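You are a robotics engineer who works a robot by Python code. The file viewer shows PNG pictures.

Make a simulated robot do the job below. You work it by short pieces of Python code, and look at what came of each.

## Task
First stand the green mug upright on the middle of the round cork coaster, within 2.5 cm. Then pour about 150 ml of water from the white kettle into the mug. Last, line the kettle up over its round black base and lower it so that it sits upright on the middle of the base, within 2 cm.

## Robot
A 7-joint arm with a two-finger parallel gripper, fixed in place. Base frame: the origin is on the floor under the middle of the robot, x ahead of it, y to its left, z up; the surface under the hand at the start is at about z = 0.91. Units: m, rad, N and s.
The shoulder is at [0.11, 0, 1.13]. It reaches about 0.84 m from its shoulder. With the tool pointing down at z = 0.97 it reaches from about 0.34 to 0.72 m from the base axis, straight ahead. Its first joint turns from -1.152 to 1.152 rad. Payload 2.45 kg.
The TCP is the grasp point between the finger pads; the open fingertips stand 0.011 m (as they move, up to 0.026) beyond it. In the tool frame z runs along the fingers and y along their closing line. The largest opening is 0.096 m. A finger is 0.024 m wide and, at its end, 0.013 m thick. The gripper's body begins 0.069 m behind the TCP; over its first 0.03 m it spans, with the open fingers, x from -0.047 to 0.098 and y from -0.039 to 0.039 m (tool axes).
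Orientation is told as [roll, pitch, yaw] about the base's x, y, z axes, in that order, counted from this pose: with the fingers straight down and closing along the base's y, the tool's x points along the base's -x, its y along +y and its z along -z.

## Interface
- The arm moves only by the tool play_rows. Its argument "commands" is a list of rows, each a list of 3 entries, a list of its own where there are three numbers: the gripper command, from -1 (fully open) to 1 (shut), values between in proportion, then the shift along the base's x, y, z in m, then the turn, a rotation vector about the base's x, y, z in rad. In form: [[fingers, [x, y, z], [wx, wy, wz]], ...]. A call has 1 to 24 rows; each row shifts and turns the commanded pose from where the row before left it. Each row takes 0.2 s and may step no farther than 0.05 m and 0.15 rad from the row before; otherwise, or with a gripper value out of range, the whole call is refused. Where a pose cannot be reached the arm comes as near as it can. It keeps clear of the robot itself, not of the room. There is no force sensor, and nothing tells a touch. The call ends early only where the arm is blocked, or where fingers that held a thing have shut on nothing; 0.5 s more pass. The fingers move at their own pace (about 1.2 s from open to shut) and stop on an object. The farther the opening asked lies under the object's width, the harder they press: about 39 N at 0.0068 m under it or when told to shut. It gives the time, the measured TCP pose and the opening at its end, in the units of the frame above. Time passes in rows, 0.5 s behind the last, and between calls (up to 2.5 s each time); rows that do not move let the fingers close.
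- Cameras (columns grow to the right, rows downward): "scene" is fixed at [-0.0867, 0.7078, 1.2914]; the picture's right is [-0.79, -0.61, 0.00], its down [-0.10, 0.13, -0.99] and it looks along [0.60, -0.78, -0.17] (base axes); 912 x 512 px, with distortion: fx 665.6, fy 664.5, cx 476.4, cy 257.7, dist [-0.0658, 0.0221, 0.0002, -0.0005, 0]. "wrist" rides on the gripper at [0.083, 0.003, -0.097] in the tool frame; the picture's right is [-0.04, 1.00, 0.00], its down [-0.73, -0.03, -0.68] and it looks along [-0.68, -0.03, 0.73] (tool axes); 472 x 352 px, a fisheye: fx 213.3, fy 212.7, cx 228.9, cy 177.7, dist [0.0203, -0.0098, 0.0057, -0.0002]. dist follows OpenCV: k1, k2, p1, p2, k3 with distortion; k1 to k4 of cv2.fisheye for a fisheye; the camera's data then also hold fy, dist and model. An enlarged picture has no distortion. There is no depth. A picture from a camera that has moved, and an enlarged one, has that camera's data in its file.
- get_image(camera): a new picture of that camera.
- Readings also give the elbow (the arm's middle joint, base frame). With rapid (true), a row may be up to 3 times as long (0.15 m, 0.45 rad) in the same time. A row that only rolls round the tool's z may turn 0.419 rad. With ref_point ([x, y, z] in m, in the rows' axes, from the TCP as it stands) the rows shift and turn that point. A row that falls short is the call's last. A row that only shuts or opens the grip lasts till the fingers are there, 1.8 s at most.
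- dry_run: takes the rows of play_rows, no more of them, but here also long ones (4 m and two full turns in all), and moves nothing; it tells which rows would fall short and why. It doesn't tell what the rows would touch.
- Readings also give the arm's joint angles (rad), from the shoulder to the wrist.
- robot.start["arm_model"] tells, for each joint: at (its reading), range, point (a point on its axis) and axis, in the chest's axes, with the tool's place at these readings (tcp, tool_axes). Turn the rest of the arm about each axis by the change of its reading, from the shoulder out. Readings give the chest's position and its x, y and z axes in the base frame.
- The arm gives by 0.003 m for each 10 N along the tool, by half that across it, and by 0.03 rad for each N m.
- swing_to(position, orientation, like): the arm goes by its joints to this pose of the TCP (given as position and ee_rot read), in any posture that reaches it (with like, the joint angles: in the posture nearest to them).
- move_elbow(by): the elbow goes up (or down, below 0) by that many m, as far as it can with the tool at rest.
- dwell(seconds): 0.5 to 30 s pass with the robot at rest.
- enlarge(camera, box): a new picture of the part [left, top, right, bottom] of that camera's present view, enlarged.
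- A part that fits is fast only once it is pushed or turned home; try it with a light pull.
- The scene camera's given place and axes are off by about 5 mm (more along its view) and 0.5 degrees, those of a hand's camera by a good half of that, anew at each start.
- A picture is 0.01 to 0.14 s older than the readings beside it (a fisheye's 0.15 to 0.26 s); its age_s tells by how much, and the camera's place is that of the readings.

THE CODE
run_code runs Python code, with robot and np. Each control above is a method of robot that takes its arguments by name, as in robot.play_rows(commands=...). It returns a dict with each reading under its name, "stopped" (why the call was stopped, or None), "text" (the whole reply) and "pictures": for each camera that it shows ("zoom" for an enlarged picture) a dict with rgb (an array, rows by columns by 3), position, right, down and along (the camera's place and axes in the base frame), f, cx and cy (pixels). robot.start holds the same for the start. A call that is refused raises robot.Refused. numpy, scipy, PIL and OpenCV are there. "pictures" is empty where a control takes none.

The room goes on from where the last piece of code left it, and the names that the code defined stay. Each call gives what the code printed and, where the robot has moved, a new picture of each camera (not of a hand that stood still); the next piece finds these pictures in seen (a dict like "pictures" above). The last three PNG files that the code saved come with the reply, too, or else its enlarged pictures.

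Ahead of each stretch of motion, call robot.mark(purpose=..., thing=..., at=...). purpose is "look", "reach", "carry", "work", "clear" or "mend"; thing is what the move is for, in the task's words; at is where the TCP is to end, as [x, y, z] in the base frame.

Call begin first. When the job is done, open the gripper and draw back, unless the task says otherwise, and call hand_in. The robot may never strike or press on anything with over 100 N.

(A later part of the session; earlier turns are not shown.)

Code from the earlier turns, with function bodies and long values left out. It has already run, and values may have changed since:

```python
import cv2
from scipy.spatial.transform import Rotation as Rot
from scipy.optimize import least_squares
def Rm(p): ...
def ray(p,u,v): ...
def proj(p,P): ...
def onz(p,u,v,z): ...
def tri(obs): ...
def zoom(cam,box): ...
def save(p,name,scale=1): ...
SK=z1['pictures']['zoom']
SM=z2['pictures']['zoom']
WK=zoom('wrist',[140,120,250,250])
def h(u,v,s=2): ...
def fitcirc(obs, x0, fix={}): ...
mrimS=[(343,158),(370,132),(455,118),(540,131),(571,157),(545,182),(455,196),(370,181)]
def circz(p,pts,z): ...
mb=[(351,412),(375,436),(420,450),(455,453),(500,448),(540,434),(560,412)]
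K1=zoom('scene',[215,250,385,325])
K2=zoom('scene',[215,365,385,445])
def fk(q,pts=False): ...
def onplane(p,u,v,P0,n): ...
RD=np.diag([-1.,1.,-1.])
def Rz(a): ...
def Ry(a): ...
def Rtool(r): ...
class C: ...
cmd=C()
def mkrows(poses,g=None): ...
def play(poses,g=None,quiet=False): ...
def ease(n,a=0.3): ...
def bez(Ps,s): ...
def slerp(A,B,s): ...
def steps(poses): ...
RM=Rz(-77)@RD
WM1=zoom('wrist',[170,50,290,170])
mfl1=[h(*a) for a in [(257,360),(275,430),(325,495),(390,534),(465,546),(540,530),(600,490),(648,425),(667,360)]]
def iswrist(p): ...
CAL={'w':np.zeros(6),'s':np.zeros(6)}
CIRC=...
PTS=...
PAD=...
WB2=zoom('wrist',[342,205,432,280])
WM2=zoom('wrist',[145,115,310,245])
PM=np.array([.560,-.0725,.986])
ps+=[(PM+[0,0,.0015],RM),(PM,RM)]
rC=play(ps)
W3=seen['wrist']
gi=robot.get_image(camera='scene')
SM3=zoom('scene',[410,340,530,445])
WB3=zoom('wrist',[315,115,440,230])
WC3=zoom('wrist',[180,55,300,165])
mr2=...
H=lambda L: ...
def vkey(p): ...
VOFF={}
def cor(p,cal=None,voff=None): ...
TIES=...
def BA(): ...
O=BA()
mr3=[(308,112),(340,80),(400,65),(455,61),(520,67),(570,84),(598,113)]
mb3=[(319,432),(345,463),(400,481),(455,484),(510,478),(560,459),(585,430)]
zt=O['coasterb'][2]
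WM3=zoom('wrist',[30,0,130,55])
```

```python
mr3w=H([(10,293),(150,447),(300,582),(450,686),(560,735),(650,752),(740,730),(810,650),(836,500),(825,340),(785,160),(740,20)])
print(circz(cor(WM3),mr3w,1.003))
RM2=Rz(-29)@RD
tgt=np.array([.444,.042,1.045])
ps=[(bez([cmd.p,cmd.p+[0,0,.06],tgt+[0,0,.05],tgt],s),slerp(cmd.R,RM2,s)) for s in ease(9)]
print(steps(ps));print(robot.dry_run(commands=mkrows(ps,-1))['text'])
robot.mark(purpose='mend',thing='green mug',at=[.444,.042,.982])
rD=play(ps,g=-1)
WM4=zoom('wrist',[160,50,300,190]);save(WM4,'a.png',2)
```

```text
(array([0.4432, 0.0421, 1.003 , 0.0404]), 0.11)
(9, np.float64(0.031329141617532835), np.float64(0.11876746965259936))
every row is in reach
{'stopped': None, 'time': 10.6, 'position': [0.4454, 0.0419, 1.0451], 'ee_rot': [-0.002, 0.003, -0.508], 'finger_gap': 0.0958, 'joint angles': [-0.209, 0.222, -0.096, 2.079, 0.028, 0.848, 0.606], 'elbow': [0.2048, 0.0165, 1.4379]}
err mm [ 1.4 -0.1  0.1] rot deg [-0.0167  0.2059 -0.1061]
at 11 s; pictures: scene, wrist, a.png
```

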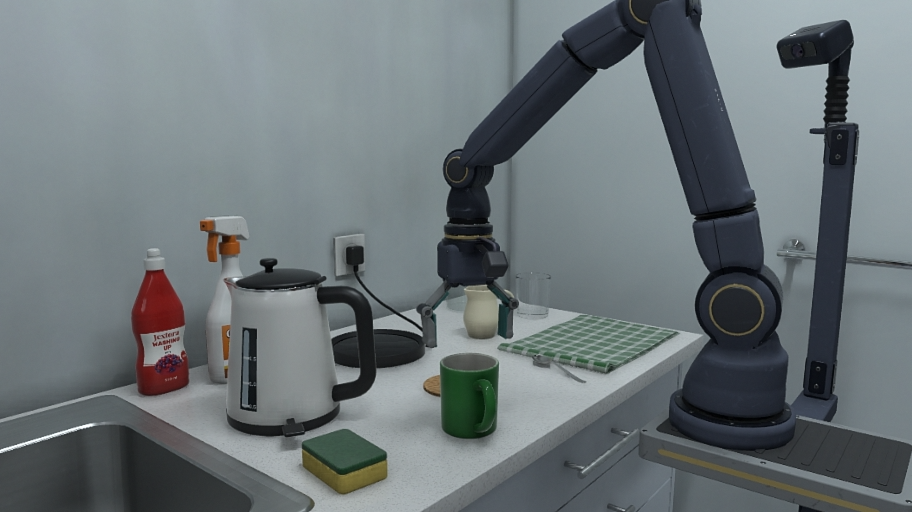

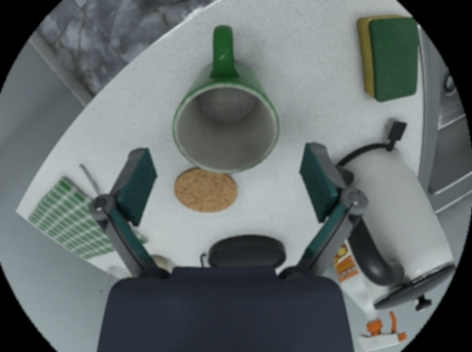

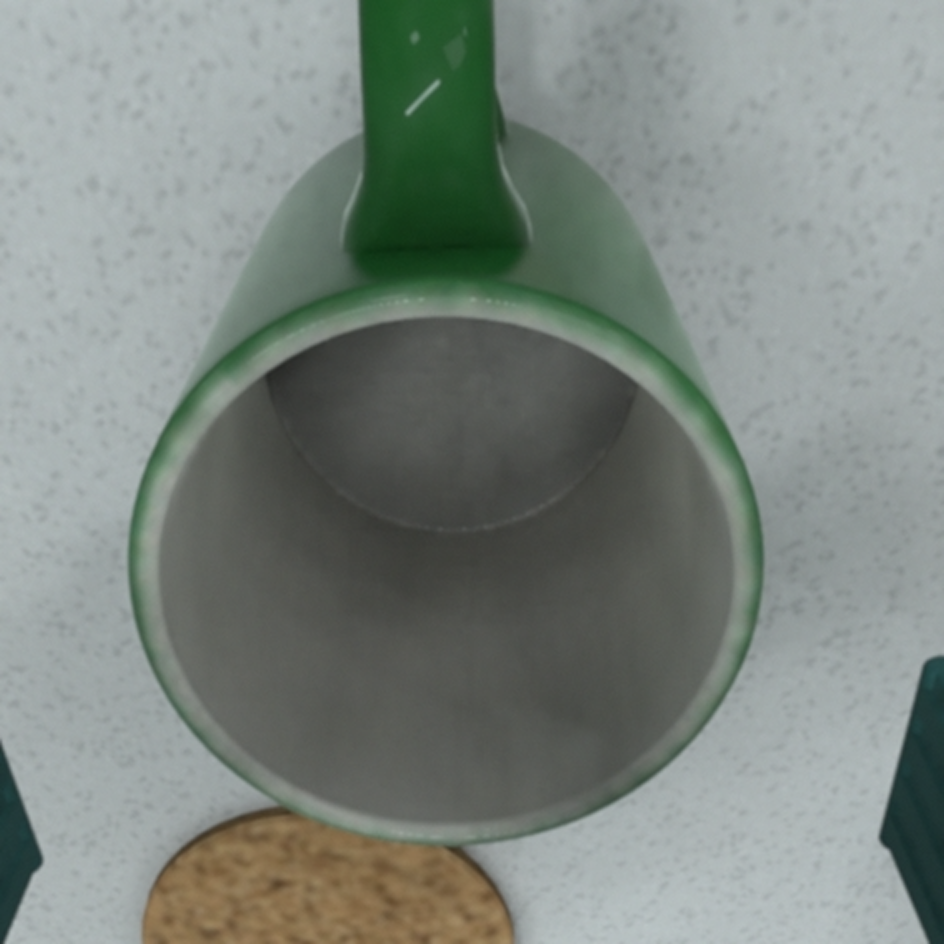

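```python
W4=seen['wrist']
mr4=H([(128,565),(146,465),(200,378),(320,300),(445,278),(570,300),(690,378),(745,465),(764,560),(742,660),(670,760),(570,821),(445,843),(320,821),(215,757),(150,665)])
mi4=H([(160,570),(183,475),(262,378),(350,332),(445,317),(545,333),(638,385),(710,470),(735,565),(715,655),(650,745),(560,800),(445,822),(330,802),(235,742),(178,655)])
mf4=H([(270,385),(295,445),(340,492),(395,521),(452,529),(510,521),(565,490),(610,443),(635,390)])
cm=circz(cor(WM4),mr4,1.0035);print(cm,circz(cor(WM4),mi4,1.0035))
for z in (.912,.916,.92): print(circz(cor(WM4),mf4,z),circz(cor(WM1),mfl1,z))
WK4=zoom('wrist',[335,200,460,320])
assert np.linalg.norm(cm[0][:2]-[.444,.042])<.004
GM=np.array([cm[0][0],cm[0][1],.981])
ps=[(bez([cmd.p,GM+[0,0,.04],GM],s),RM2) for s in ease(5,.4)]
ps+=[ps[-1]]*3
ps+=[(GM+[0,0,.012*s],RM2) for s in ease(3,.4)]
robot.mark(purpose='mend',thing='green mug',at=list(GM+[0,0,.012]))
rE=play(ps,g=[-1]*5+[1]*6)
SM5=zoom('scene',[410,330,530,445]);save(SM5,'a.png');save(WK4,'b.png',2)
```

```text
(array([0.4422, 0.0419, 1.0035, 0.0393]), 0.19) (array([0.4422, 0.042 , 1.0035, 0.0353]), 0.29)
(array([0.4437, 0.0412, 0.912 , 0.0343]), 0.17) (array([0.418 , 0.0735, 0.912 , 0.0343]), 0.17)
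(array([0.4425, 0.0419, 0.916 , 0.0337]), 0.17) (array([0.4177, 0.0748, 0.916 , 0.0338]), 0.17)
(array([0.4413, 0.0427, 0.92  , 0.0331]), 0.16) (array([0.4175, 0.0761, 0.92  , 0.0332]), 0.17)
{'stopped': None, 'time': 14.2, 'position': [0.4419, 0.0411, 0.9933], 'ee_rot': [-0.002, 0.003, -0.508], 'finger_gap': 0.0763, 'joint angles': [-0.202, 0.328, -0.089, 2.149, 0.047, 0.672, 0.59], 'elbow': [0.2378, 0.0238, 1.4275]}
err mm [-0.2947 -0.8111  0.3   ] rot deg [-0.0167  0.2059 -0.1061]
at 14 s; pictures: scene, wrist, a.png, b.png
```

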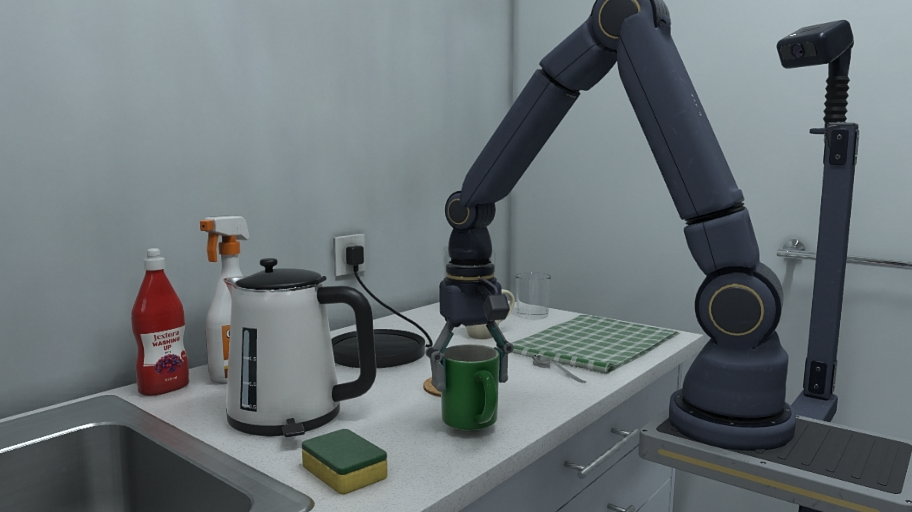

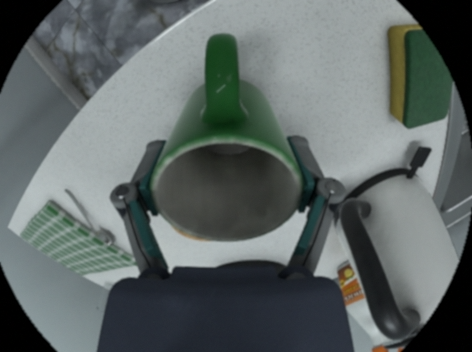

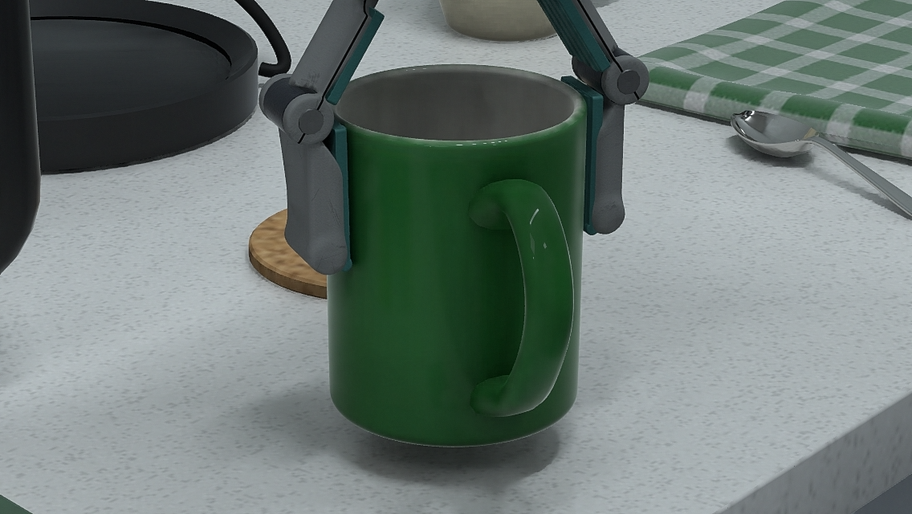

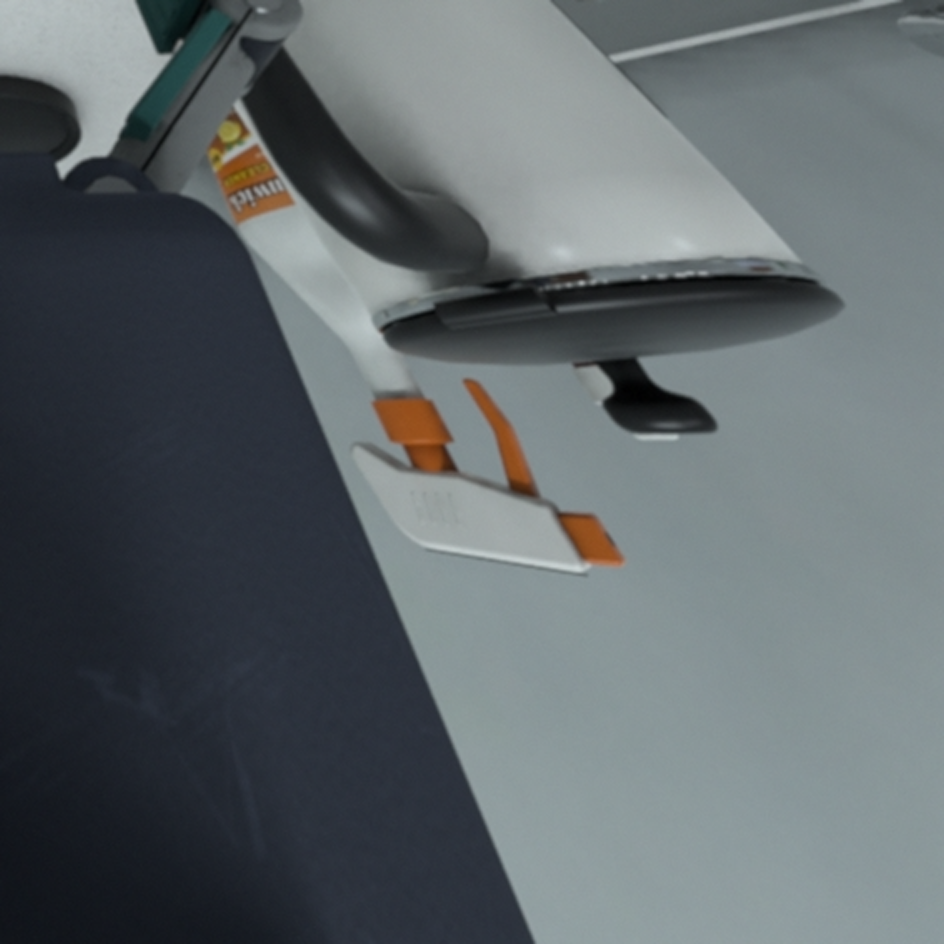

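```python
W5=seen['wrist'];WK5=zoom('wrist',[335,140,440,345])
PM=np.array([.5618,-.070,.985])
RM3=Rz(-77)@RD
p0=cmd.p.copy()
ps=[(bez([p0,p0+[.03,-.028,.006],PM+[-.02,.02,.014],PM+[0,0,.008]],s),slerp(RM2,RM3,s)) for s in ease(11,.4)]
ps+=[(PM+[0,0,z],RM3) for z in (.005,.002,0)]
print(steps(ps));print(robot.dry_run(commands=mkrows(ps))['text'])
robot.mark(purpose='carry',thing='green mug',at=list(PM))
rF=play(ps)
SM6=zoom('scene',[395,305,510,410]);save(SM6,'a.png')
```

```text
(14, np.float64(0.024763747878468325), np.float64(0.10737387356990133))
every row is in reach
{'stopped': None, 'time': 17.2, 'position': [0.5619, -0.0702, 0.9873], 'ee_rot': [-0.001, 0.003, -1.347], 'finger_gap': 0.0763, 'joint angles': [-0.051, 0.649, -0.291, 1.641, 0.229, 0.887, 1.018], 'elbow': [0.3252, 0.003, 1.3736]}
err mm [ 0.1 -0.2  2.3] rot deg [ 0.1547  0.0943 -0.1773]
at 17 s; pictures: scene, wrist, a.png
```

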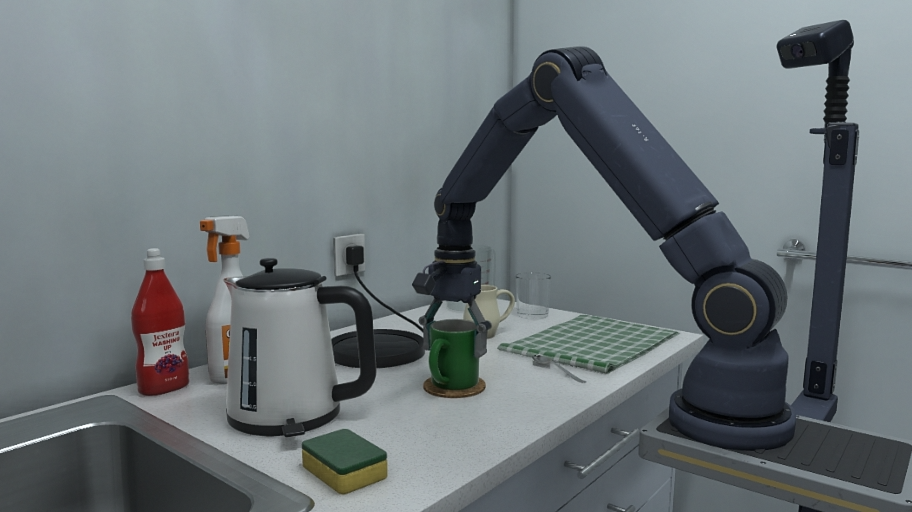

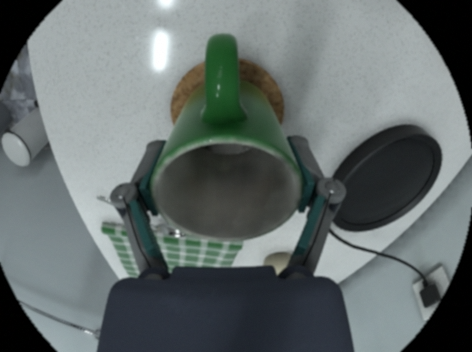

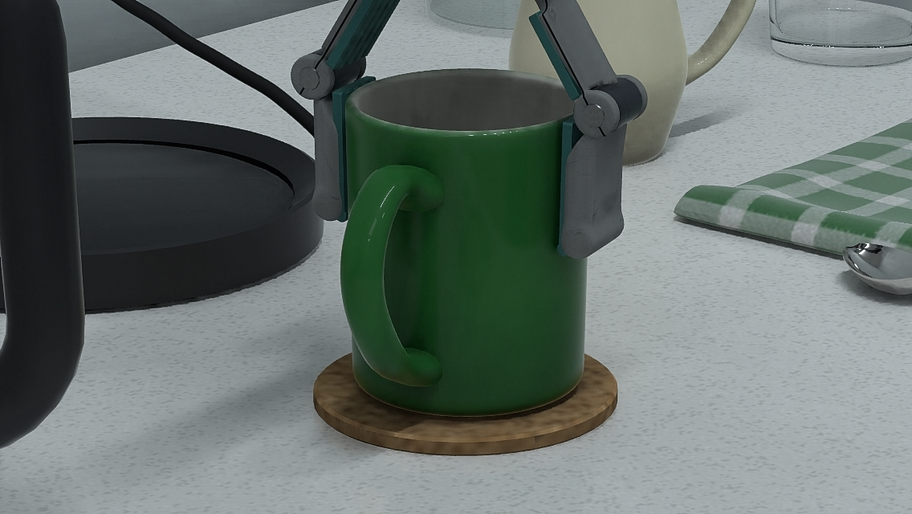

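```python
KC=np.array([.6795,.1698,.909]);KAZ=31.0
print('spout',tri([(cor(K1),47,214),(cor(WK),*h(635,838))]))
def kf(P): return Rz(-KAZ)@(np.array(P)-KC)
print(kf(tri([(cor(K1),47,214),(cor(WK),*h(635,838))])[0]),kf(O['knob']),kf(O['h1']),kf(O['h2']),kf(O['sw1']),kf(O['sw2']))
nK=Rz(KAZ)@[0,1,0]
def kp(p,u,v): return kf(onplane(cor(p),u,v,KC,nK))[[0,2]]
print('outer');
for uv in [(570,253),(630,249),(690,246),(740,255),(790,285),(825,335),(843,400),(850,500)]: print(kp(K1,*uv),end=' ')
print('\ninner')
for uv in [(570,344),(630,340),(690,338),(725,347),(748,380),(755,430),(758,500)]: print(kp(K1,*uv),end=' ')
print('\nlower')
for uv in [(783,20),(863,20),(778,100),(862,110),(755,125),(830,175),(780,207),(700,136),(700,226),(650,147),(650,237)]: print(kp(K2,*uv),end=' ')
print('\nspout')
for uv in [(44,214),(55,232),(70,262),(82,292),(90,325),(88,420),(84,510),(291,99)]: print(kp(K1,*uv),end=' ')
# wall radius from silhouette
def sil(p,u,v):
    q=cor(p);d=ray(q,u,v);o=q['position']-KC;t=-(o[:2]@d[:2])/(d[:2]@d[:2]);P=o+t*d
    return np.array([np.linalg.norm(P[:2]),P[2]])
print('\nsil')
for p,u,v in [(K1,90,330),(K1,88,420),(K1,84,510),(K1,577,240),(K1,597,350),(K1,607,420),(K1,617,485),(K2,76,10),(K2,68,150),(K2,64,250),(K2,642,10),(K2,660,140)]: print(sil(p,u,v),end=' ')
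print('\nmarks',kf(tri([(cor(SK),315,340),(cor(WK),*h(712,385))])[0]),kf(tri([(cor(SK),316,284),(cor(WK),*h(702,462))])[0]))
save(WK5,'a.png',2)
```

```text
spout (array([0.7499, 0.2113, 1.1041]), [np.float64(0.00040529042180605855), np.float64(0.00040529042180619966)])
[ 0.0817 -0.0007  0.1951] [0.0125 0.0003 0.2223] [-0.0602  0.0147  0.1988] [-0.0617 -0.0144  0.1989] [-0.0489  0.1142  0.0231] [-0.0692  0.1032  0.0228]
outer
[-0.0611  0.1885] [-0.0772  0.19  ] [-0.0932  0.1913] [-0.1064  0.1893] [-0.1194  0.1818] [-0.1283  0.1689] [-0.1327  0.1518] [-0.134   0.1252] 
inner
[-0.0602  0.1644] [-0.0764  0.1659] [-0.0925  0.167 ] [-0.1017  0.1649] [-0.1076  0.1563] [-0.1091  0.1431] [-0.1094  0.1243] 
lower
[-0.1147  0.0847] [-0.1363  0.0856] [-0.1128  0.0626] [-0.1355  0.0609] [-0.1063  0.0554] [-0.1264  0.0425] [-0.1125  0.033 ] [-0.0912  0.0517] [-0.0905  0.0266] [-0.0774  0.048 ] [-0.0766  0.0228] 
spout
[0.0819 0.1949] [0.0791 0.1902] [0.0754 0.1822] [0.0726 0.1742] [0.0709 0.1654] [0.073  0.1395] [0.0756 0.1147] [0.0124 0.2272] 
sil
[0.0629 0.1712] [0.0647 0.1478] [0.0669 0.1242] [0.0593 0.1876] [0.0635 0.1577] [0.0654 0.1384] [0.0675 0.1204] [0.0718 0.0909] [0.0758 0.0536] [0.0783 0.0266] [0.0722 0.0778] [0.0758 0.0407] 
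marks [0.0193 0.0721 0.0712] [0.0208 0.0663 0.1043]
at 17 s; pictures: a.png
```

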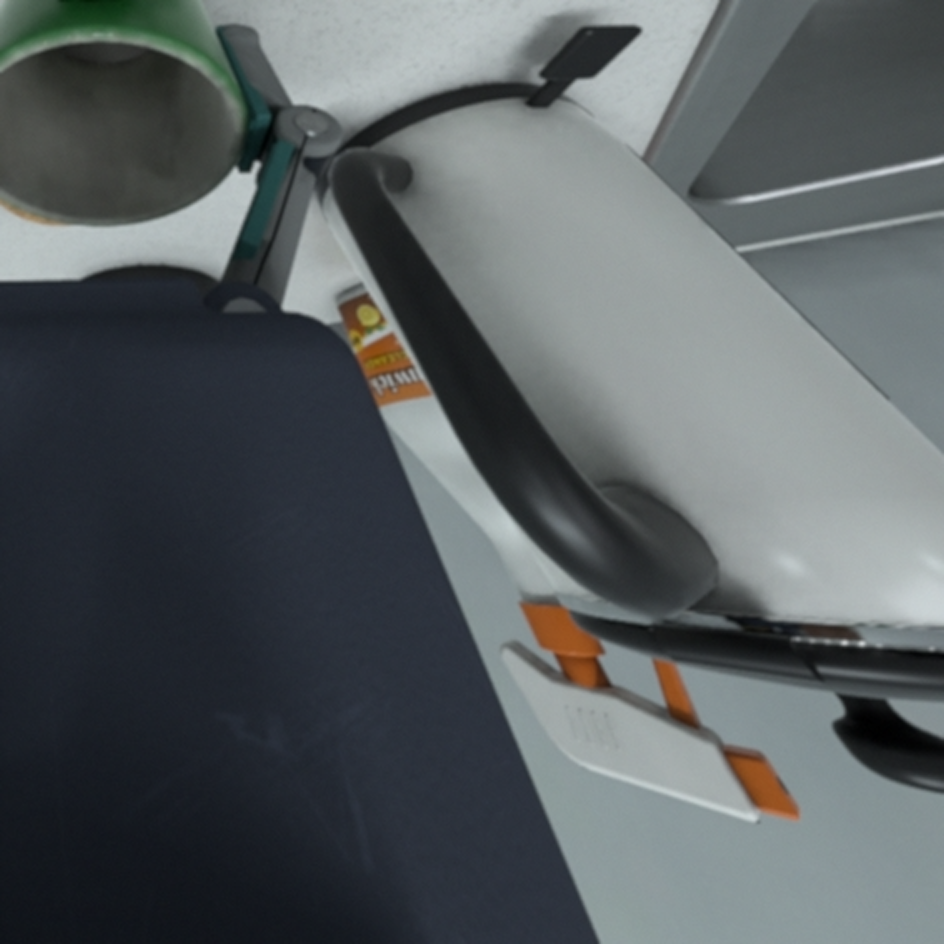

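```python
RH=np.array([[0,0,1.],[0,-1,0],[1,0,0]])
def RT(az,pitch): return Rz(az)@Ry(pitch)@RH
print(np.round(RT(103,90)-RM3,3))
GK=np.array([-.092,0,.1755]);GP=6.
LIP=np.array([.0815,0,.195])
MUG=np.array([.5618,-.070,1.008]);BASE=np.array([.7863,-.114,.923])
def kpose(c,az,tilt=0,ref=np.zeros(3)):
    Rk=Rz(az)@Ry(tilt);return (np.array(c)+Rk@(GK-ref),Rk@Ry(GP)@RH)
def u2(az): return np.array([np.cos(np.radians(az)),np.sin(np.radians(az)),0])
for paz in (35,25,15,0,-20):
    ps=[(PM+[0,0,.07],RM3),(np.array([.55,-.02,1.14]),RT(75,60)),(np.array([.55,.05,1.16]),RT(45,25)),kpose(KC+[0,0,.05]-.02*u2(31),31),kpose(KC,31),kpose(KC+[0,0,.05],31),
        kpose(KC+[-.03,-.05,.14],31,5),kpose(MUG+[.08,.1,.2],(31+paz)/2,25,LIP),kpose(MUG+[0,0,.17],paz,35,LIP),kpose(MUG-.02*u2(paz)+[0,0,.06],paz,48,LIP),kpose(MUG-.015*u2(paz)+[0,0,.02],paz,70,LIP),kpose(MUG-.015*u2(paz)+[0,0,.02],paz,90,LIP),
        kpose(MUG+[0,0,.17],paz,35,LIP),kpose(BASE+[-.1,0,.13],20,5),kpose(BASE+[0,0,.1],20,0),kpose(BASE,20,0)]
    d=robot.dry_run(commands=mkrows(ps));print(paz,d['text'],[k for k in d])
```

```text
[[ 0.  0. -0.]
 [ 0.  0.  0.]
 [ 0.  0.  0.]]
35 every row is in reach ['stopped', 'text', 'every row is in reach', 'pictures']
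25 every row is in reach ['stopped', 'text', 'every row is in reach', 'pictures']
15 every row is in reach ['stopped', 'text', 'every row is in reach', 'pictures']
0 every row is in reach ['stopped', 'text', 'every row is in reach', 'pictures']
-20 would fall short: row 11, 12, 13 (row 11: joint 1, 5 at its end (1 is at the shoulder); short by 0.008 m and 0.052 rad; another posture of the arm reaches the last pose) ['stopped', 'text', 'would fall short', 'pictures']
at 17 s; pictures: scene, wrist
```

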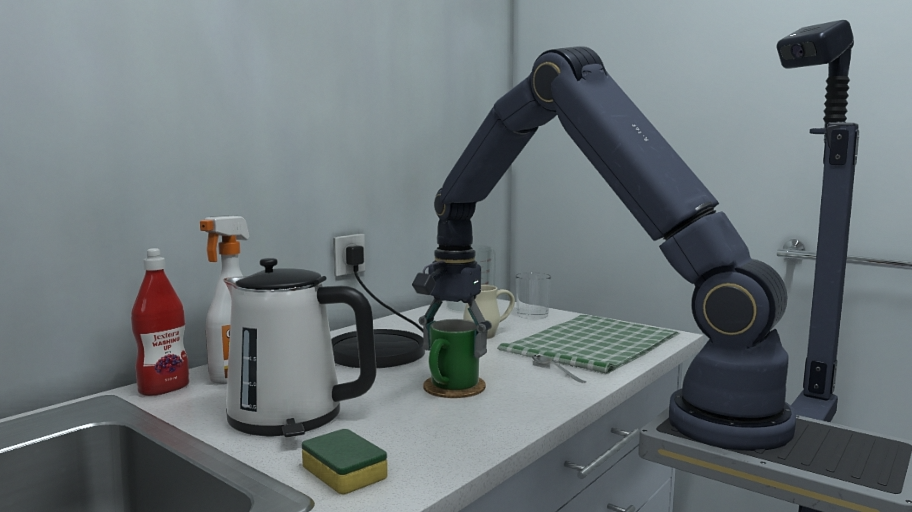

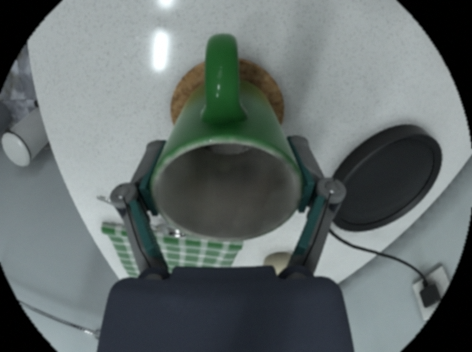

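```python
def box(x,y,z,n=5):
    return np.array(np.meshgrid(np.linspace(*x,n),np.linspace(*y,n),np.linspace(*z,n))).reshape(3,-1).T
def gcloud(gap):
    hg=gap/2;tip=.026 if gap<.07 else .018
    return np.vstack([box((-.013,.013),(hg,hg+.02),(-.045,tip)),box((-.013,.013),(-hg-.02,-hg),(-.045,tip)),box((-.047,.047),(-.04,.04),(-.24,-.069)),box((.06,.105),(-.02,.025),(-.12,-.075))])
def d_kettle(P):
    Q=(P-KC)@Rz(KAZ);r=np.hypot(Q[:,0],Q[:,1])
    d1=np.hypot(np.maximum(r-(.0807-.108*np.clip(Q[:,2],0,.2)),0),np.maximum(Q[:,2]-.215,0))
    cl=np.array([(-0.06,0.1765),(-0.077,0.178),(-0.093,0.179),(-0.104,0.177),(-0.1135,0.169),(-0.1195,0.157),(-0.121,0.14),(-0.122,0.125),(-.124,.105),(-0.1255,0.085),(-0.124,0.06)])
    cl=np.c_[cl[:,0],0*cl[:,0],cl[:,1]]
    d2=np.linalg.norm(Q[:,None]-cl[None],axis=2).min(1)-.0125
    return min(d1.min(),d2.min())
def d_mug(P):
    r=np.hypot(*(P[:,:2]-MUG[:2]).T);return np.hypot(np.maximum(r-.04,0),np.maximum(P[:,2]-MUG[2],0)).min()
up=PM+[0,0,.06]
pre=kpose(KC+[0,0,.045]-.018*u2(31),31)
ps2=[(bez([up,up+[0,0,.07],[.55,-.01,1.18],pre[0]+[-.03,-.025,.04],pre[0]],s),slerp(RM3,pre[1],s)) for s in ease(18,.25)]
gs=list(np.interp(np.arange(18),[0,4,14],[-1,-1,-.3]))
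print([(round(d_kettle(p+gcloud(.048*(1-g))@R.T),3),round(d_mug(p+gcloud(.048*(1-g))@R.T),3)) for (p,R),g in zip(ps2,gs)])
ps1=[(PM,RM3)]+[(PM+[0,0,.06*s],RM3) for s in ease(4,.4)]
d=robot.dry_run(commands=mkrows(ps1+ps2));print(d['text'],steps(ps1+ps2))
assert 'every row' in d['text'] and steps(ps1+ps2)[2]<.15 and min(d_kettle(p+gcloud(.048*(1-g))@R.T) for (p,R),g in zip(ps2,gs))>.02
robot.mark(purpose='clear',thing='green mug',at=list(up))
rG=play(ps1,g=-1)
W6=robot.get_image(camera='wrist')['pictures']['wrist'];WM6=zoom('wrist',[160,50,300,190]);save(WM6,'a.png',2)
assert not rG['stopped']
robot.mark(purpose='reach',thing='white kettle',at=list(kpose(KC,31)[0]))
rH=play(ps2,g=gs)
```

```text
[(np.float64(0.078), np.float64(0.023)), (np.float64(0.088), np.float64(0.03)), (np.float64(0.105), np.float64(0.041)), (np.float64(0.124), np.float64(0.054)), (np.float64(0.139), np.float64(0.068)), (np.float64(0.13), np.float64(0.081)), (np.float64(0.117), np.float64(0.095)), (np.float64(0.105), np.float64(0.109)), (np.float64(0.094), np.float64(0.123)), (np.float64(0.084), np.float64(0.138)), (np.float64(0.071), np.float64(0.149)), (np.float64(0.059), np.float64(0.148)), (np.float64(0.042), np.float64(0.14)), (np.float64(0.035), np.float64(0.129)), (np.float64(0.032), np.float64(0.12)), (np.float64(0.03), np.float64(0.114)), (np.float64(0.029), np.float64(0.11)), (np.float64(0.029), np.float64(0.108))]
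every row is in reach (23, np.float64(0.020430145071579697), np.float64(0.12570267210182823))
{'stopped': None, 'time': 19.3, 'position': [0.562, -0.0702, 1.0452], 'ee_rot': [-0.001, 0.003, -1.347], 'finger_gap': 0.0959, 'joint angles': [-0.068, 0.557, -0.316, 1.58, 0.194, 1.037, 1.045], 'elbow': [0.3015, 0.0042, 1.3923]}
err mm [ 0.2 -0.2  0.2] rot deg [ 0.1547  0.0943 -0.1773]
{'stopped': None, 'time': 23.2, 'position': [0.5855, 0.112, 1.1292], 'ee_rot': [0.023, 1.47, -2.581], 'finger_gap': 0.0619, 'joint angles': [0.026, 0.401, 0.038, 2.351, 2.557, 1.129, 0.197], 'elbow': [0.263, -0.0043, 1.4157]}
err mm [ 0.2884 -1.1458 -0.3   ] rot deg [ 0.0025 -0.2623 -0.1913]
at 23 s; pictures: scene, wrist, a.png
```

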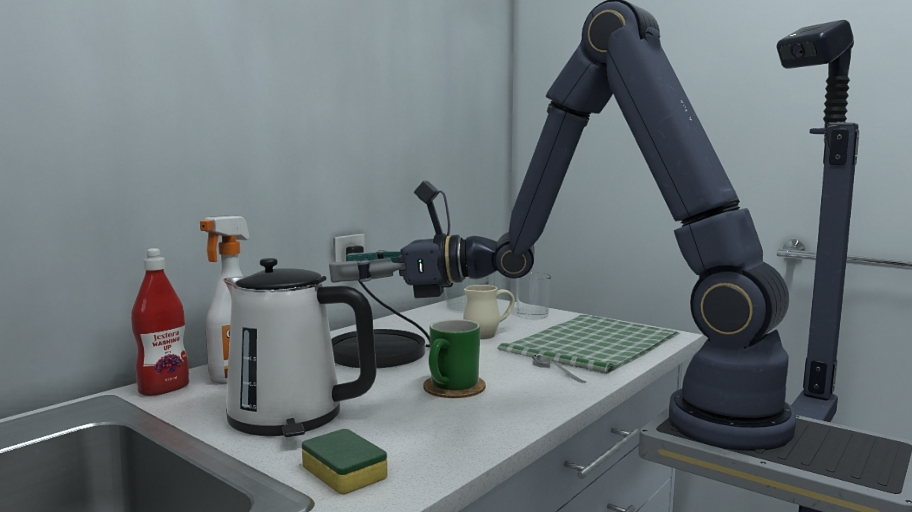

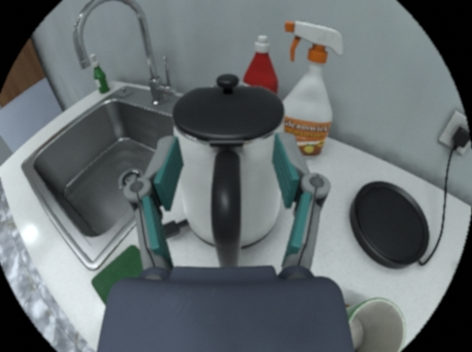

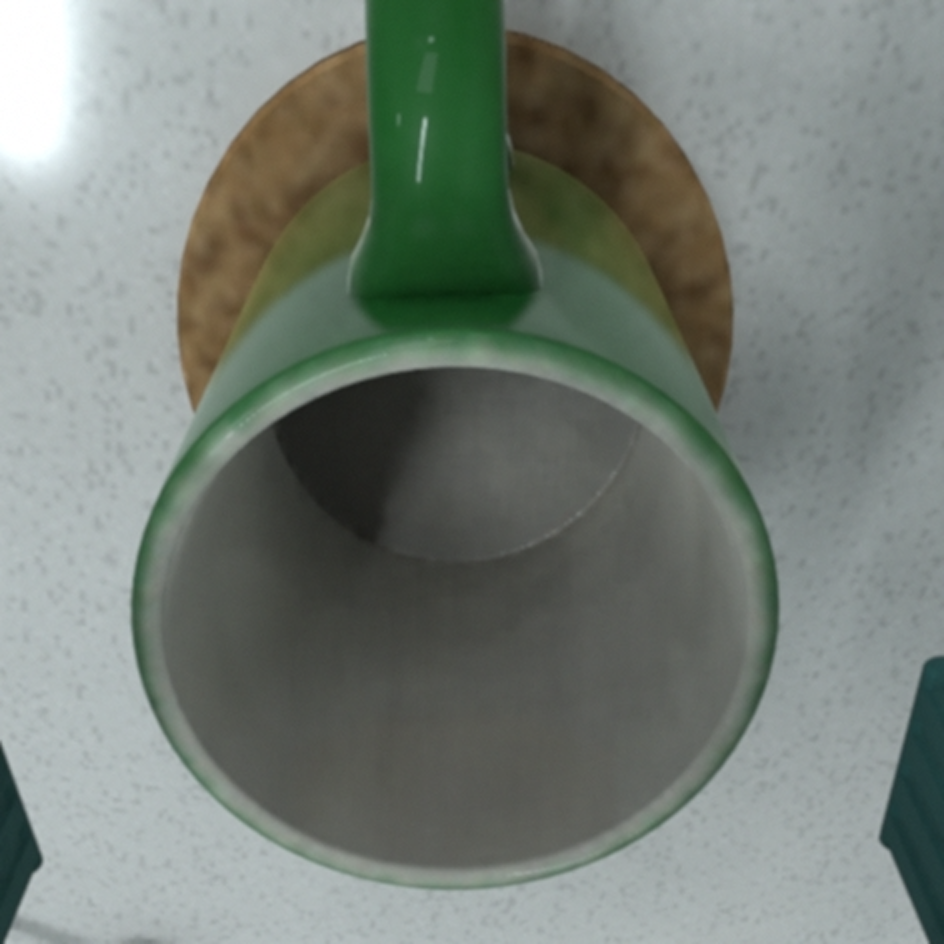

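```python
W7=seen['wrist']
mr6=H([(132,610),(150,515),(205,428),(330,351),(455,330),(580,350),(705,428),(760,515),(778,605),(755,705),(680,803),(580,864),(455,888),(330,866),(222,802),(155,710)])
c6=H([(178,310),(200,200),(270,98),(360,42),(520,33),(620,84),(700,185),(733,300),(722,400),(190,400)])
print(circz(cor(WM6),mr6,1.008),circz(cor(WM6),c6,.9126))
WK7=zoom('wrist',[150,65,305,265]);SK7=zoom('scene',[290,230,450,340])
def kw(P,c=None,Rk=None):
    c=KC if c is None else c;Rk=Rz(KAZ) if Rk is None else Rk
    return np.atleast_2d(P)@Rk.T+c
def draw(p,pts,s=2,col=(255,0,0),im=None,r=2):
    if im is None: im=cv2.resize(np.asarray(p['rgb'],np.uint8),None,fx=s,fy=s,interpolation=cv2.INTER_CUBIC)
    for u,v in proj(cor(p),pts):
        if abs(u)<5000 and abs(v)<5000: cv2.circle(im,(int(round((u+.5)*s-.5)),int(round((v+.5)*s-.5))),r,col,-1)
    return im
th=np.linspace(0,2*np.pi,48,endpoint=False)
def ring(r,z): return np.c_[r*np.cos(th),r*np.sin(th),0*th+z]
CL=np.array([(-0.06,0.1765),(-0.077,0.178),(-0.093,0.179),(-0.104,0.177),(-0.1135,0.169),(-0.1195,0.157),(-0.121,0.14),(-0.122,0.125),(-.124,.105),(-0.1255,0.085),(-0.124,0.06)])
KP=np.vstack([ring(.0784,.017),ring(.06,.195),np.c_[CL[:,0],0*CL[:,0]+.012,CL[:,1]],np.c_[CL[:,0],0*CL[:,0]-.012,CL[:,1]],[LIP],[[.0125,0,.227]],[[-.061,.0145,.199]],[[-.061,-.0145,.199]]])
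save(draw(WK7,kw(KP)),'a.png');save(draw(SK7,kw(KP),1),'b.png')
WB7=zoom('wrist',[342,170,440,275]);save(draw(WB7,np.vstack([ring(.089,.909),ring(.0786,.9238),ring(.0897,.9307)])+[*BASE[:2],0]),'c.png')
```

```text
(array([ 0.5633, -0.0722,  1.008 ,  0.0403]), 0.24) (array([ 0.5626, -0.0696,  0.9126,  0.0503]), 0.2)
at 23 s; pictures: a.png, b.png, c.png
```

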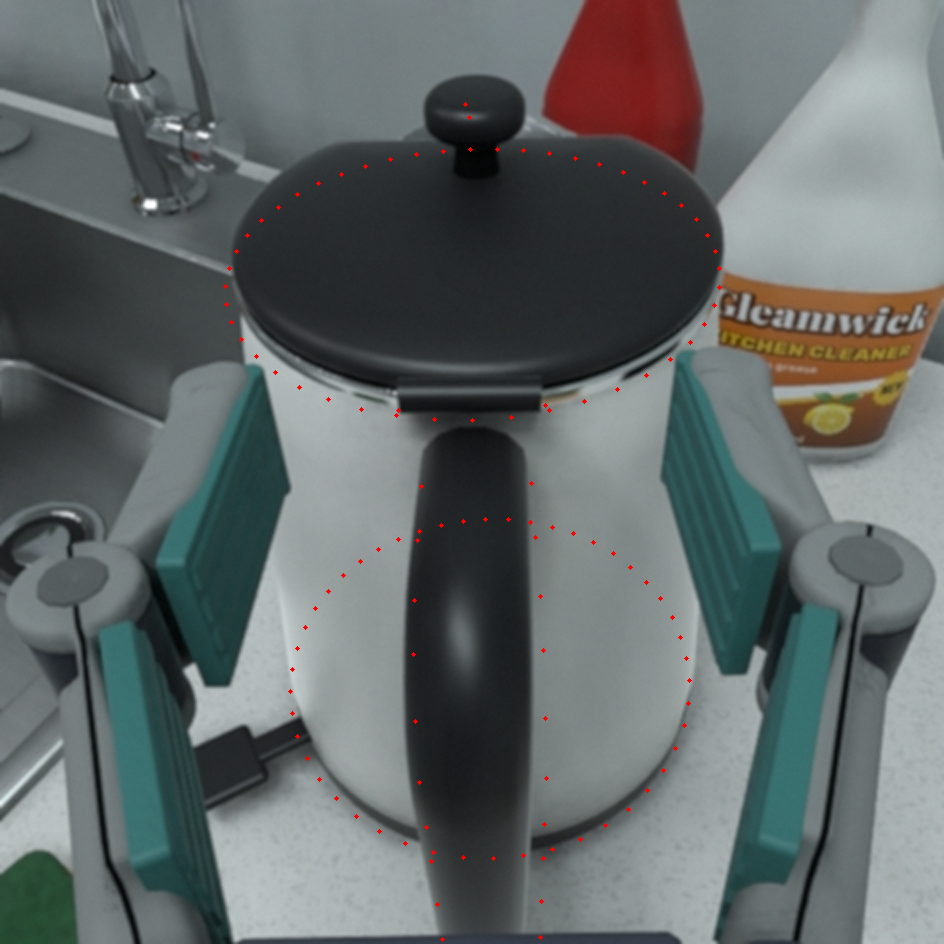

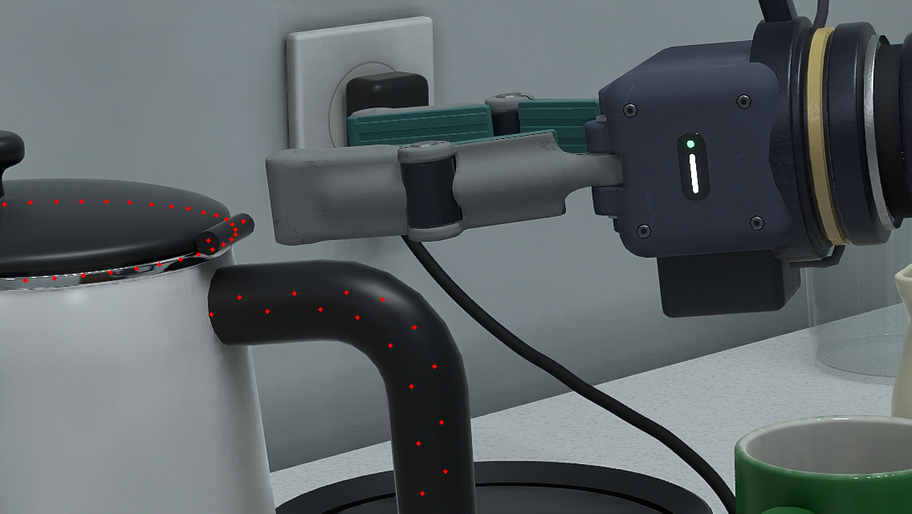

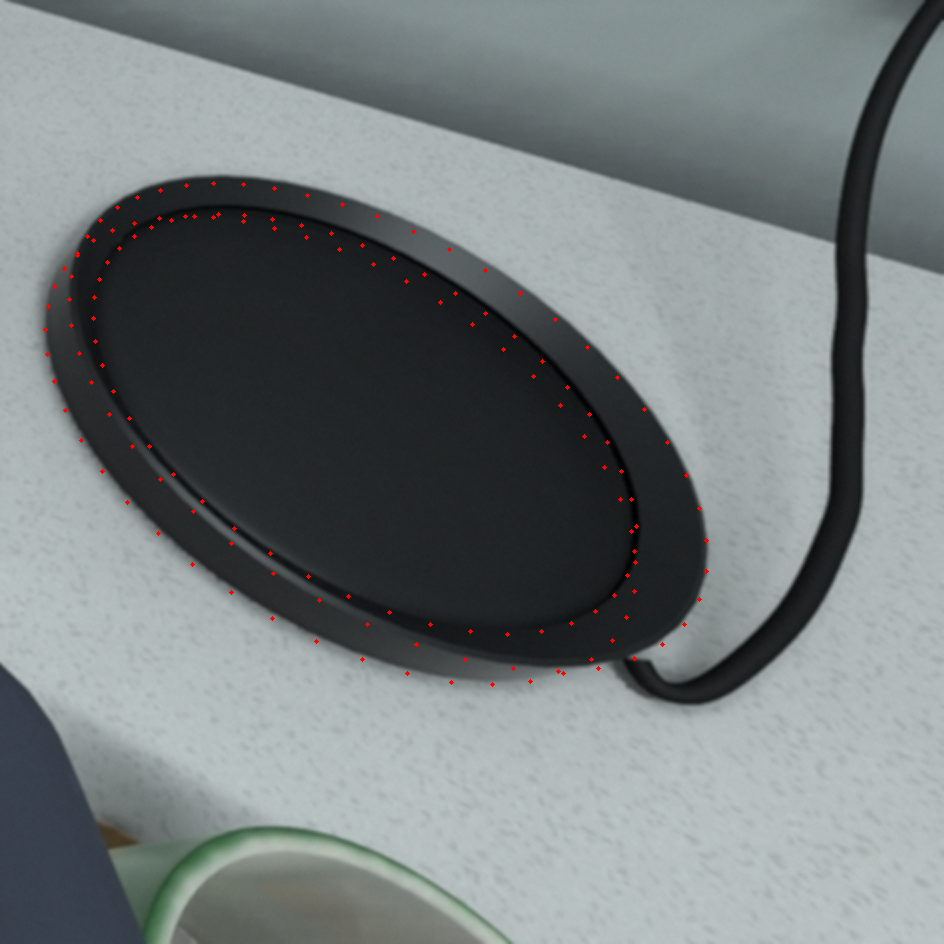

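```python
CIRC['band'][1].append((WK7,H([(320,755),(360,798),(410,825),(540,835),(600,817),(650,782),(685,725)])))
CIRC['baseb'][1].append((WB7,H([(47,330),(70,410),(130,500),(200,563),(280,617),(370,657),(450,678)])))
CIRC['basei'][1].append((WB7,H([(140,225),(220,206),(320,223),(420,263),(510,327),(580,402),(625,475),(637,535)])))
CIRC['baset'][1].append((WB7,H([(110,210),(160,184),(230,176),(330,191),(430,230),(530,292),(610,365),(675,452),(706,540),(690,615)])))
CIRC['coaster'][1].append((WM6,c6))
PTS['knob'].append((WK7,*h(475,109)));PTS['knob'].append((WK4,*h(660,412)))
PTS['h1'].append((WK7,*h(399,394)));PTS['h2'].append((WK7,*h(541,393)))
PTS['h1'].append((WK4,*h(548,299)));PTS['h2'].append((WK4,*h(441,317)))
O=BA()
c=O['band'][:2]
hp=[onz(cor(WK7),*h(*uv),z) for uv,z in [((473,480),1.0865),((469,600),1.088),((468,700),1.086),((472,800),1.07),((481,920),1.03)]]
for p in hp+[(O['h1']+O['h2'])/2,O['knob'],np.r_[c,.909]]: print(p,kf(p))
```

```text
{'w': array([ 0.0004, -0.0015,  0.0009,  0.0026, -0.0042,  0.003 ]), 's': array([-0.0035,  0.006 , -0.0052, -0.0058,  0.    ,  0.0038])} [ 0.0121  0.0097 -0.0338  0.0504  0.049 ]
prior None 0.71
views None 1.38
pad None 0.46
mrim [0.4169 0.0747 1.0048 0.0397] 0.66
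coaster [ 0.5622 -0.07    0.914   0.0501] 0.48
coasterb [ 0.5622 -0.0699  0.9105  0.0505] 0.47
band [0.6813 0.1692 0.9263 0.0787] 0.72
baseb [ 0.7858 -0.1141  0.9105  0.089 ] 0.81
basei [ 0.7858 -0.1139  0.9256  0.0785] 0.87
baset [ 0.7857 -0.1139  0.9326  0.0895] 0.75
ties None 0.25
knob [0.6915 0.1762 1.132 ] 0.38
h1 [0.6203 0.1515 1.1089] 0.29
h2 [0.6334 0.1261 1.1095] 0.39
sw1 [0.5797 0.2424 0.9328] 0.36
sw2 [0.5679 0.2225 0.9325] 0.38
sw3 [0.6158 0.2131 0.9337] 0.17
sw4 [0.6112 0.2047 0.9332] 0.33
[0.6252 0.1385 1.0865] [-0.0627  0.0011  0.1775]
[0.596  0.1218 1.088 ] [-0.0963  0.0019  0.179 ]
[0.5783 0.1114 1.086 ] [-0.1168  0.0021  0.177 ]
[0.5687 0.1055 1.07  ] [-0.1281  0.002   0.161 ]
[0.562 0.101 1.03 ] [-0.1362  0.0016  0.121 ]
[0.6268 0.1388 1.1092] [-0.0611  0.0005  0.2002]
[0.6915 0.1762 1.132 ] [ 0.0136 -0.0007  0.223 ]
[0.6813 0.1692 0.909 ] [ 0.0012 -0.0015  0.    ]
at 23 s; pictures: none, as the robot has not moved
```

```python
KC=np.array([.6803,.1694,.910]);KAZ=29.7
BASE=np.array([.7858,-.114,.9245]);MUG=np.array([.5628,-.0708,1.009])
GK=np.array([-.092,0,.1755])
gp=kpose(KC,KAZ)
p0,R0=cmd.p.copy(),cmd.R.copy()
ps=[(bez([p0,gp[0]+[0,0,.008]-.012*u2(KAZ),gp[0]],s),slerp(R0,gp[1],s)) for s in ease(5,.4)]
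ps+=[ps[-1]]*2
robot.mark(purpose='reach',thing='white kettle',at=list(gp[0]))
rI=play(ps,g=[-.3,-.2,-.1,0,0,1,1])
SK8=zoom('scene',[215,245,420,445]);WK8=zoom('wrist',[130,10,330,265]);W8=robot.get_image(camera='wrist')['pictures']['wrist']
SG8=zoom('scene',[290,255,420,335])
save(SK8,'a.png');save(WK8,'b.png',2);save(SG8,'c.png')
```

```text
{'stopped': None, 'time': 26.0, 'position': [0.5998, 0.1241, 1.0857], 'ee_rot': [0.032, 1.465, -2.592], 'finger_gap': 0.0239, 'joint angles': [-0.012, 0.569, 0.052, 2.3, 2.653, 1.21, 0.099], 'elbow': [0.3044, 0.0032, 1.3874]}
err mm [-0.5859  0.2822  0.2   ] rot deg [-0.1972 -0.0449 -0.034 ]
at 26 s; pictures: scene, wrist, a.png, b.png, c.png
```

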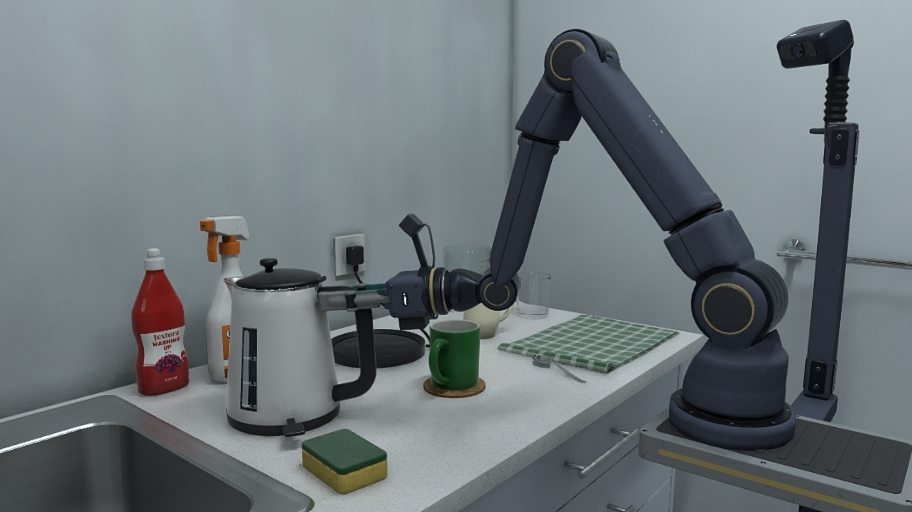

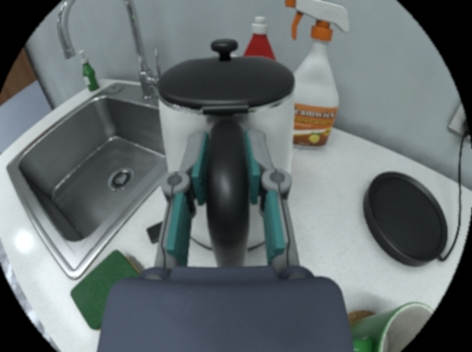

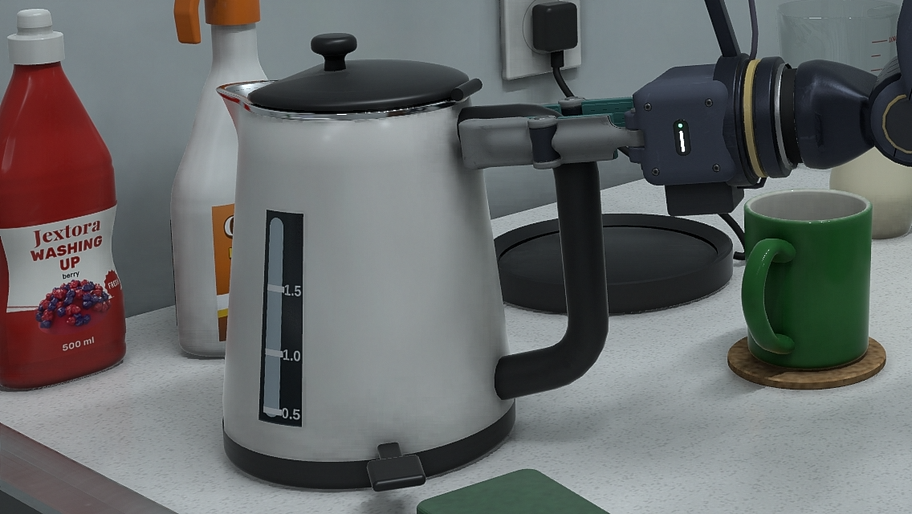

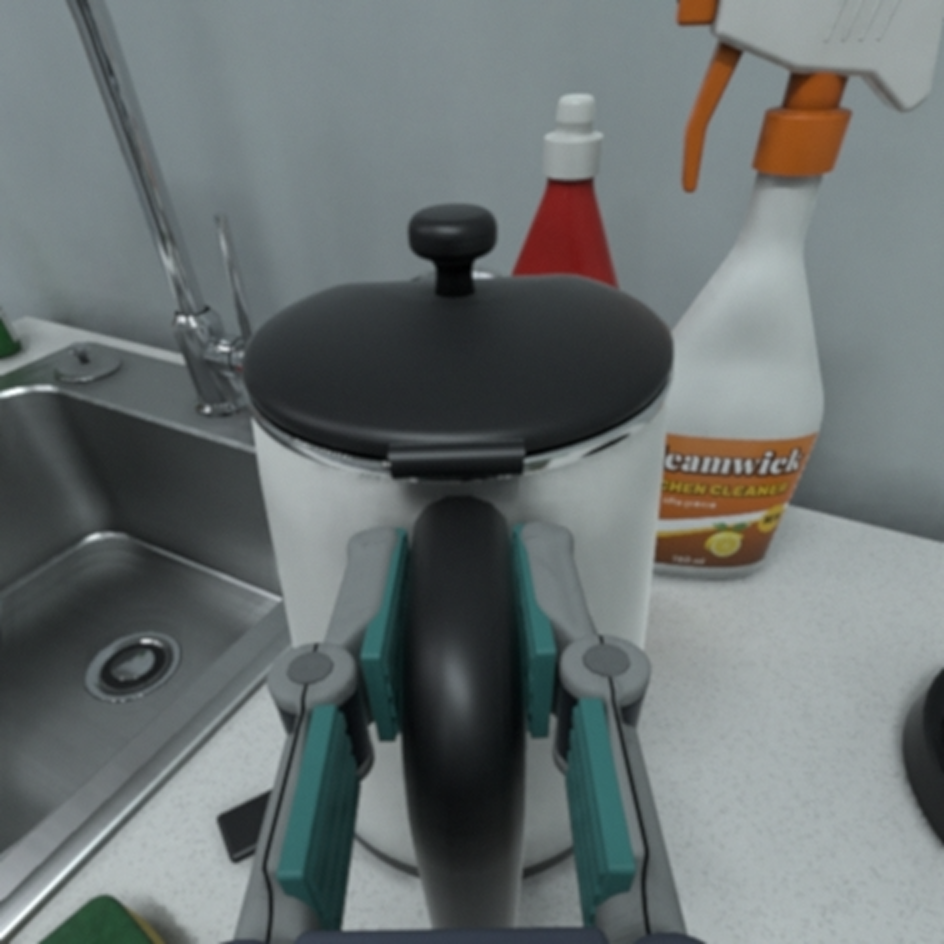

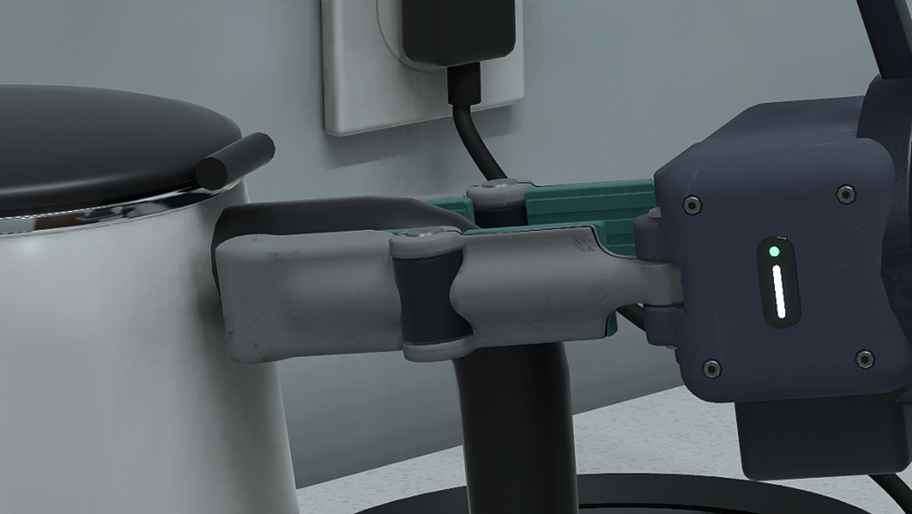

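```python
ps=[kpose(KC+[0,0,.025*s],KAZ,0) for s in ease(5,.4)]
ps=[(p,RT(KAZ,GP-1.5*s)) for (p,R),s in zip(ps,ease(5,.4))]
robot.mark(purpose='carry',thing='white kettle',at=list(ps[-1][0]))
rJ=play(ps)
SK9=zoom('scene',[215,245,420,445]);WK9=zoom('wrist',[130,10,330,265])
save(SK9,'a.png');save(WK9,'b.png',2)
def match(a,b,cx,cy,w,hh,sr=60):
    A=cv2.cvtColor(np.asarray(a['rgb'],np.uint8),cv2.COLOR_RGB2GRAY);B=cv2.cvtColor(np.asarray(b['rgb'],np.uint8),cv2.COLOR_RGB2GRAY)
    T=A[cy-hh:cy+hh+1,cx-w:cx+w+1];y0=max(cy-hh-sr,0);x0=max(cx-w-sr,0)
    M=cv2.matchTemplate(B[y0:cy+hh+sr,x0:cx+w+sr],T,cv2.TM_CCOEFF_NORMED);j,i=np.unravel_index(M.argmax(),M.shape)
    f=lambda l,c,r:.5*(l-r)/(l-2*c+r)
    return np.array([x0+i+w-cx+f(*M[j,i-1:i+2]),y0+j+hh-cy+f(*M[j-1:j+2,i]),M.max()])
print(match(WK8,WK9,226,120,26,24),match(WK8,WK9,228,232,45,14))
```

```text
{'stopped': None, 'time': 27.5, 'position': [0.6017, 0.123, 1.1092], 'ee_rot': [-0.026, 1.484, -2.648], 'finger_gap': 0.0239, 'joint angles': [-0.003, 0.501, 0.058, 2.304, 2.641, 1.175, 0.138], 'elbow': [0.2908, 0.0053, 1.3977]}
err mm [ 1.3141 -0.8178 -1.3   ] rot deg [-0.1217  0.4734  0.0654]
[ 1.6349 31.3541  0.8763] [-0.5917 -0.5331  0.8214]
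at 27 s; pictures: scene, wrist, a.png, b.png
```

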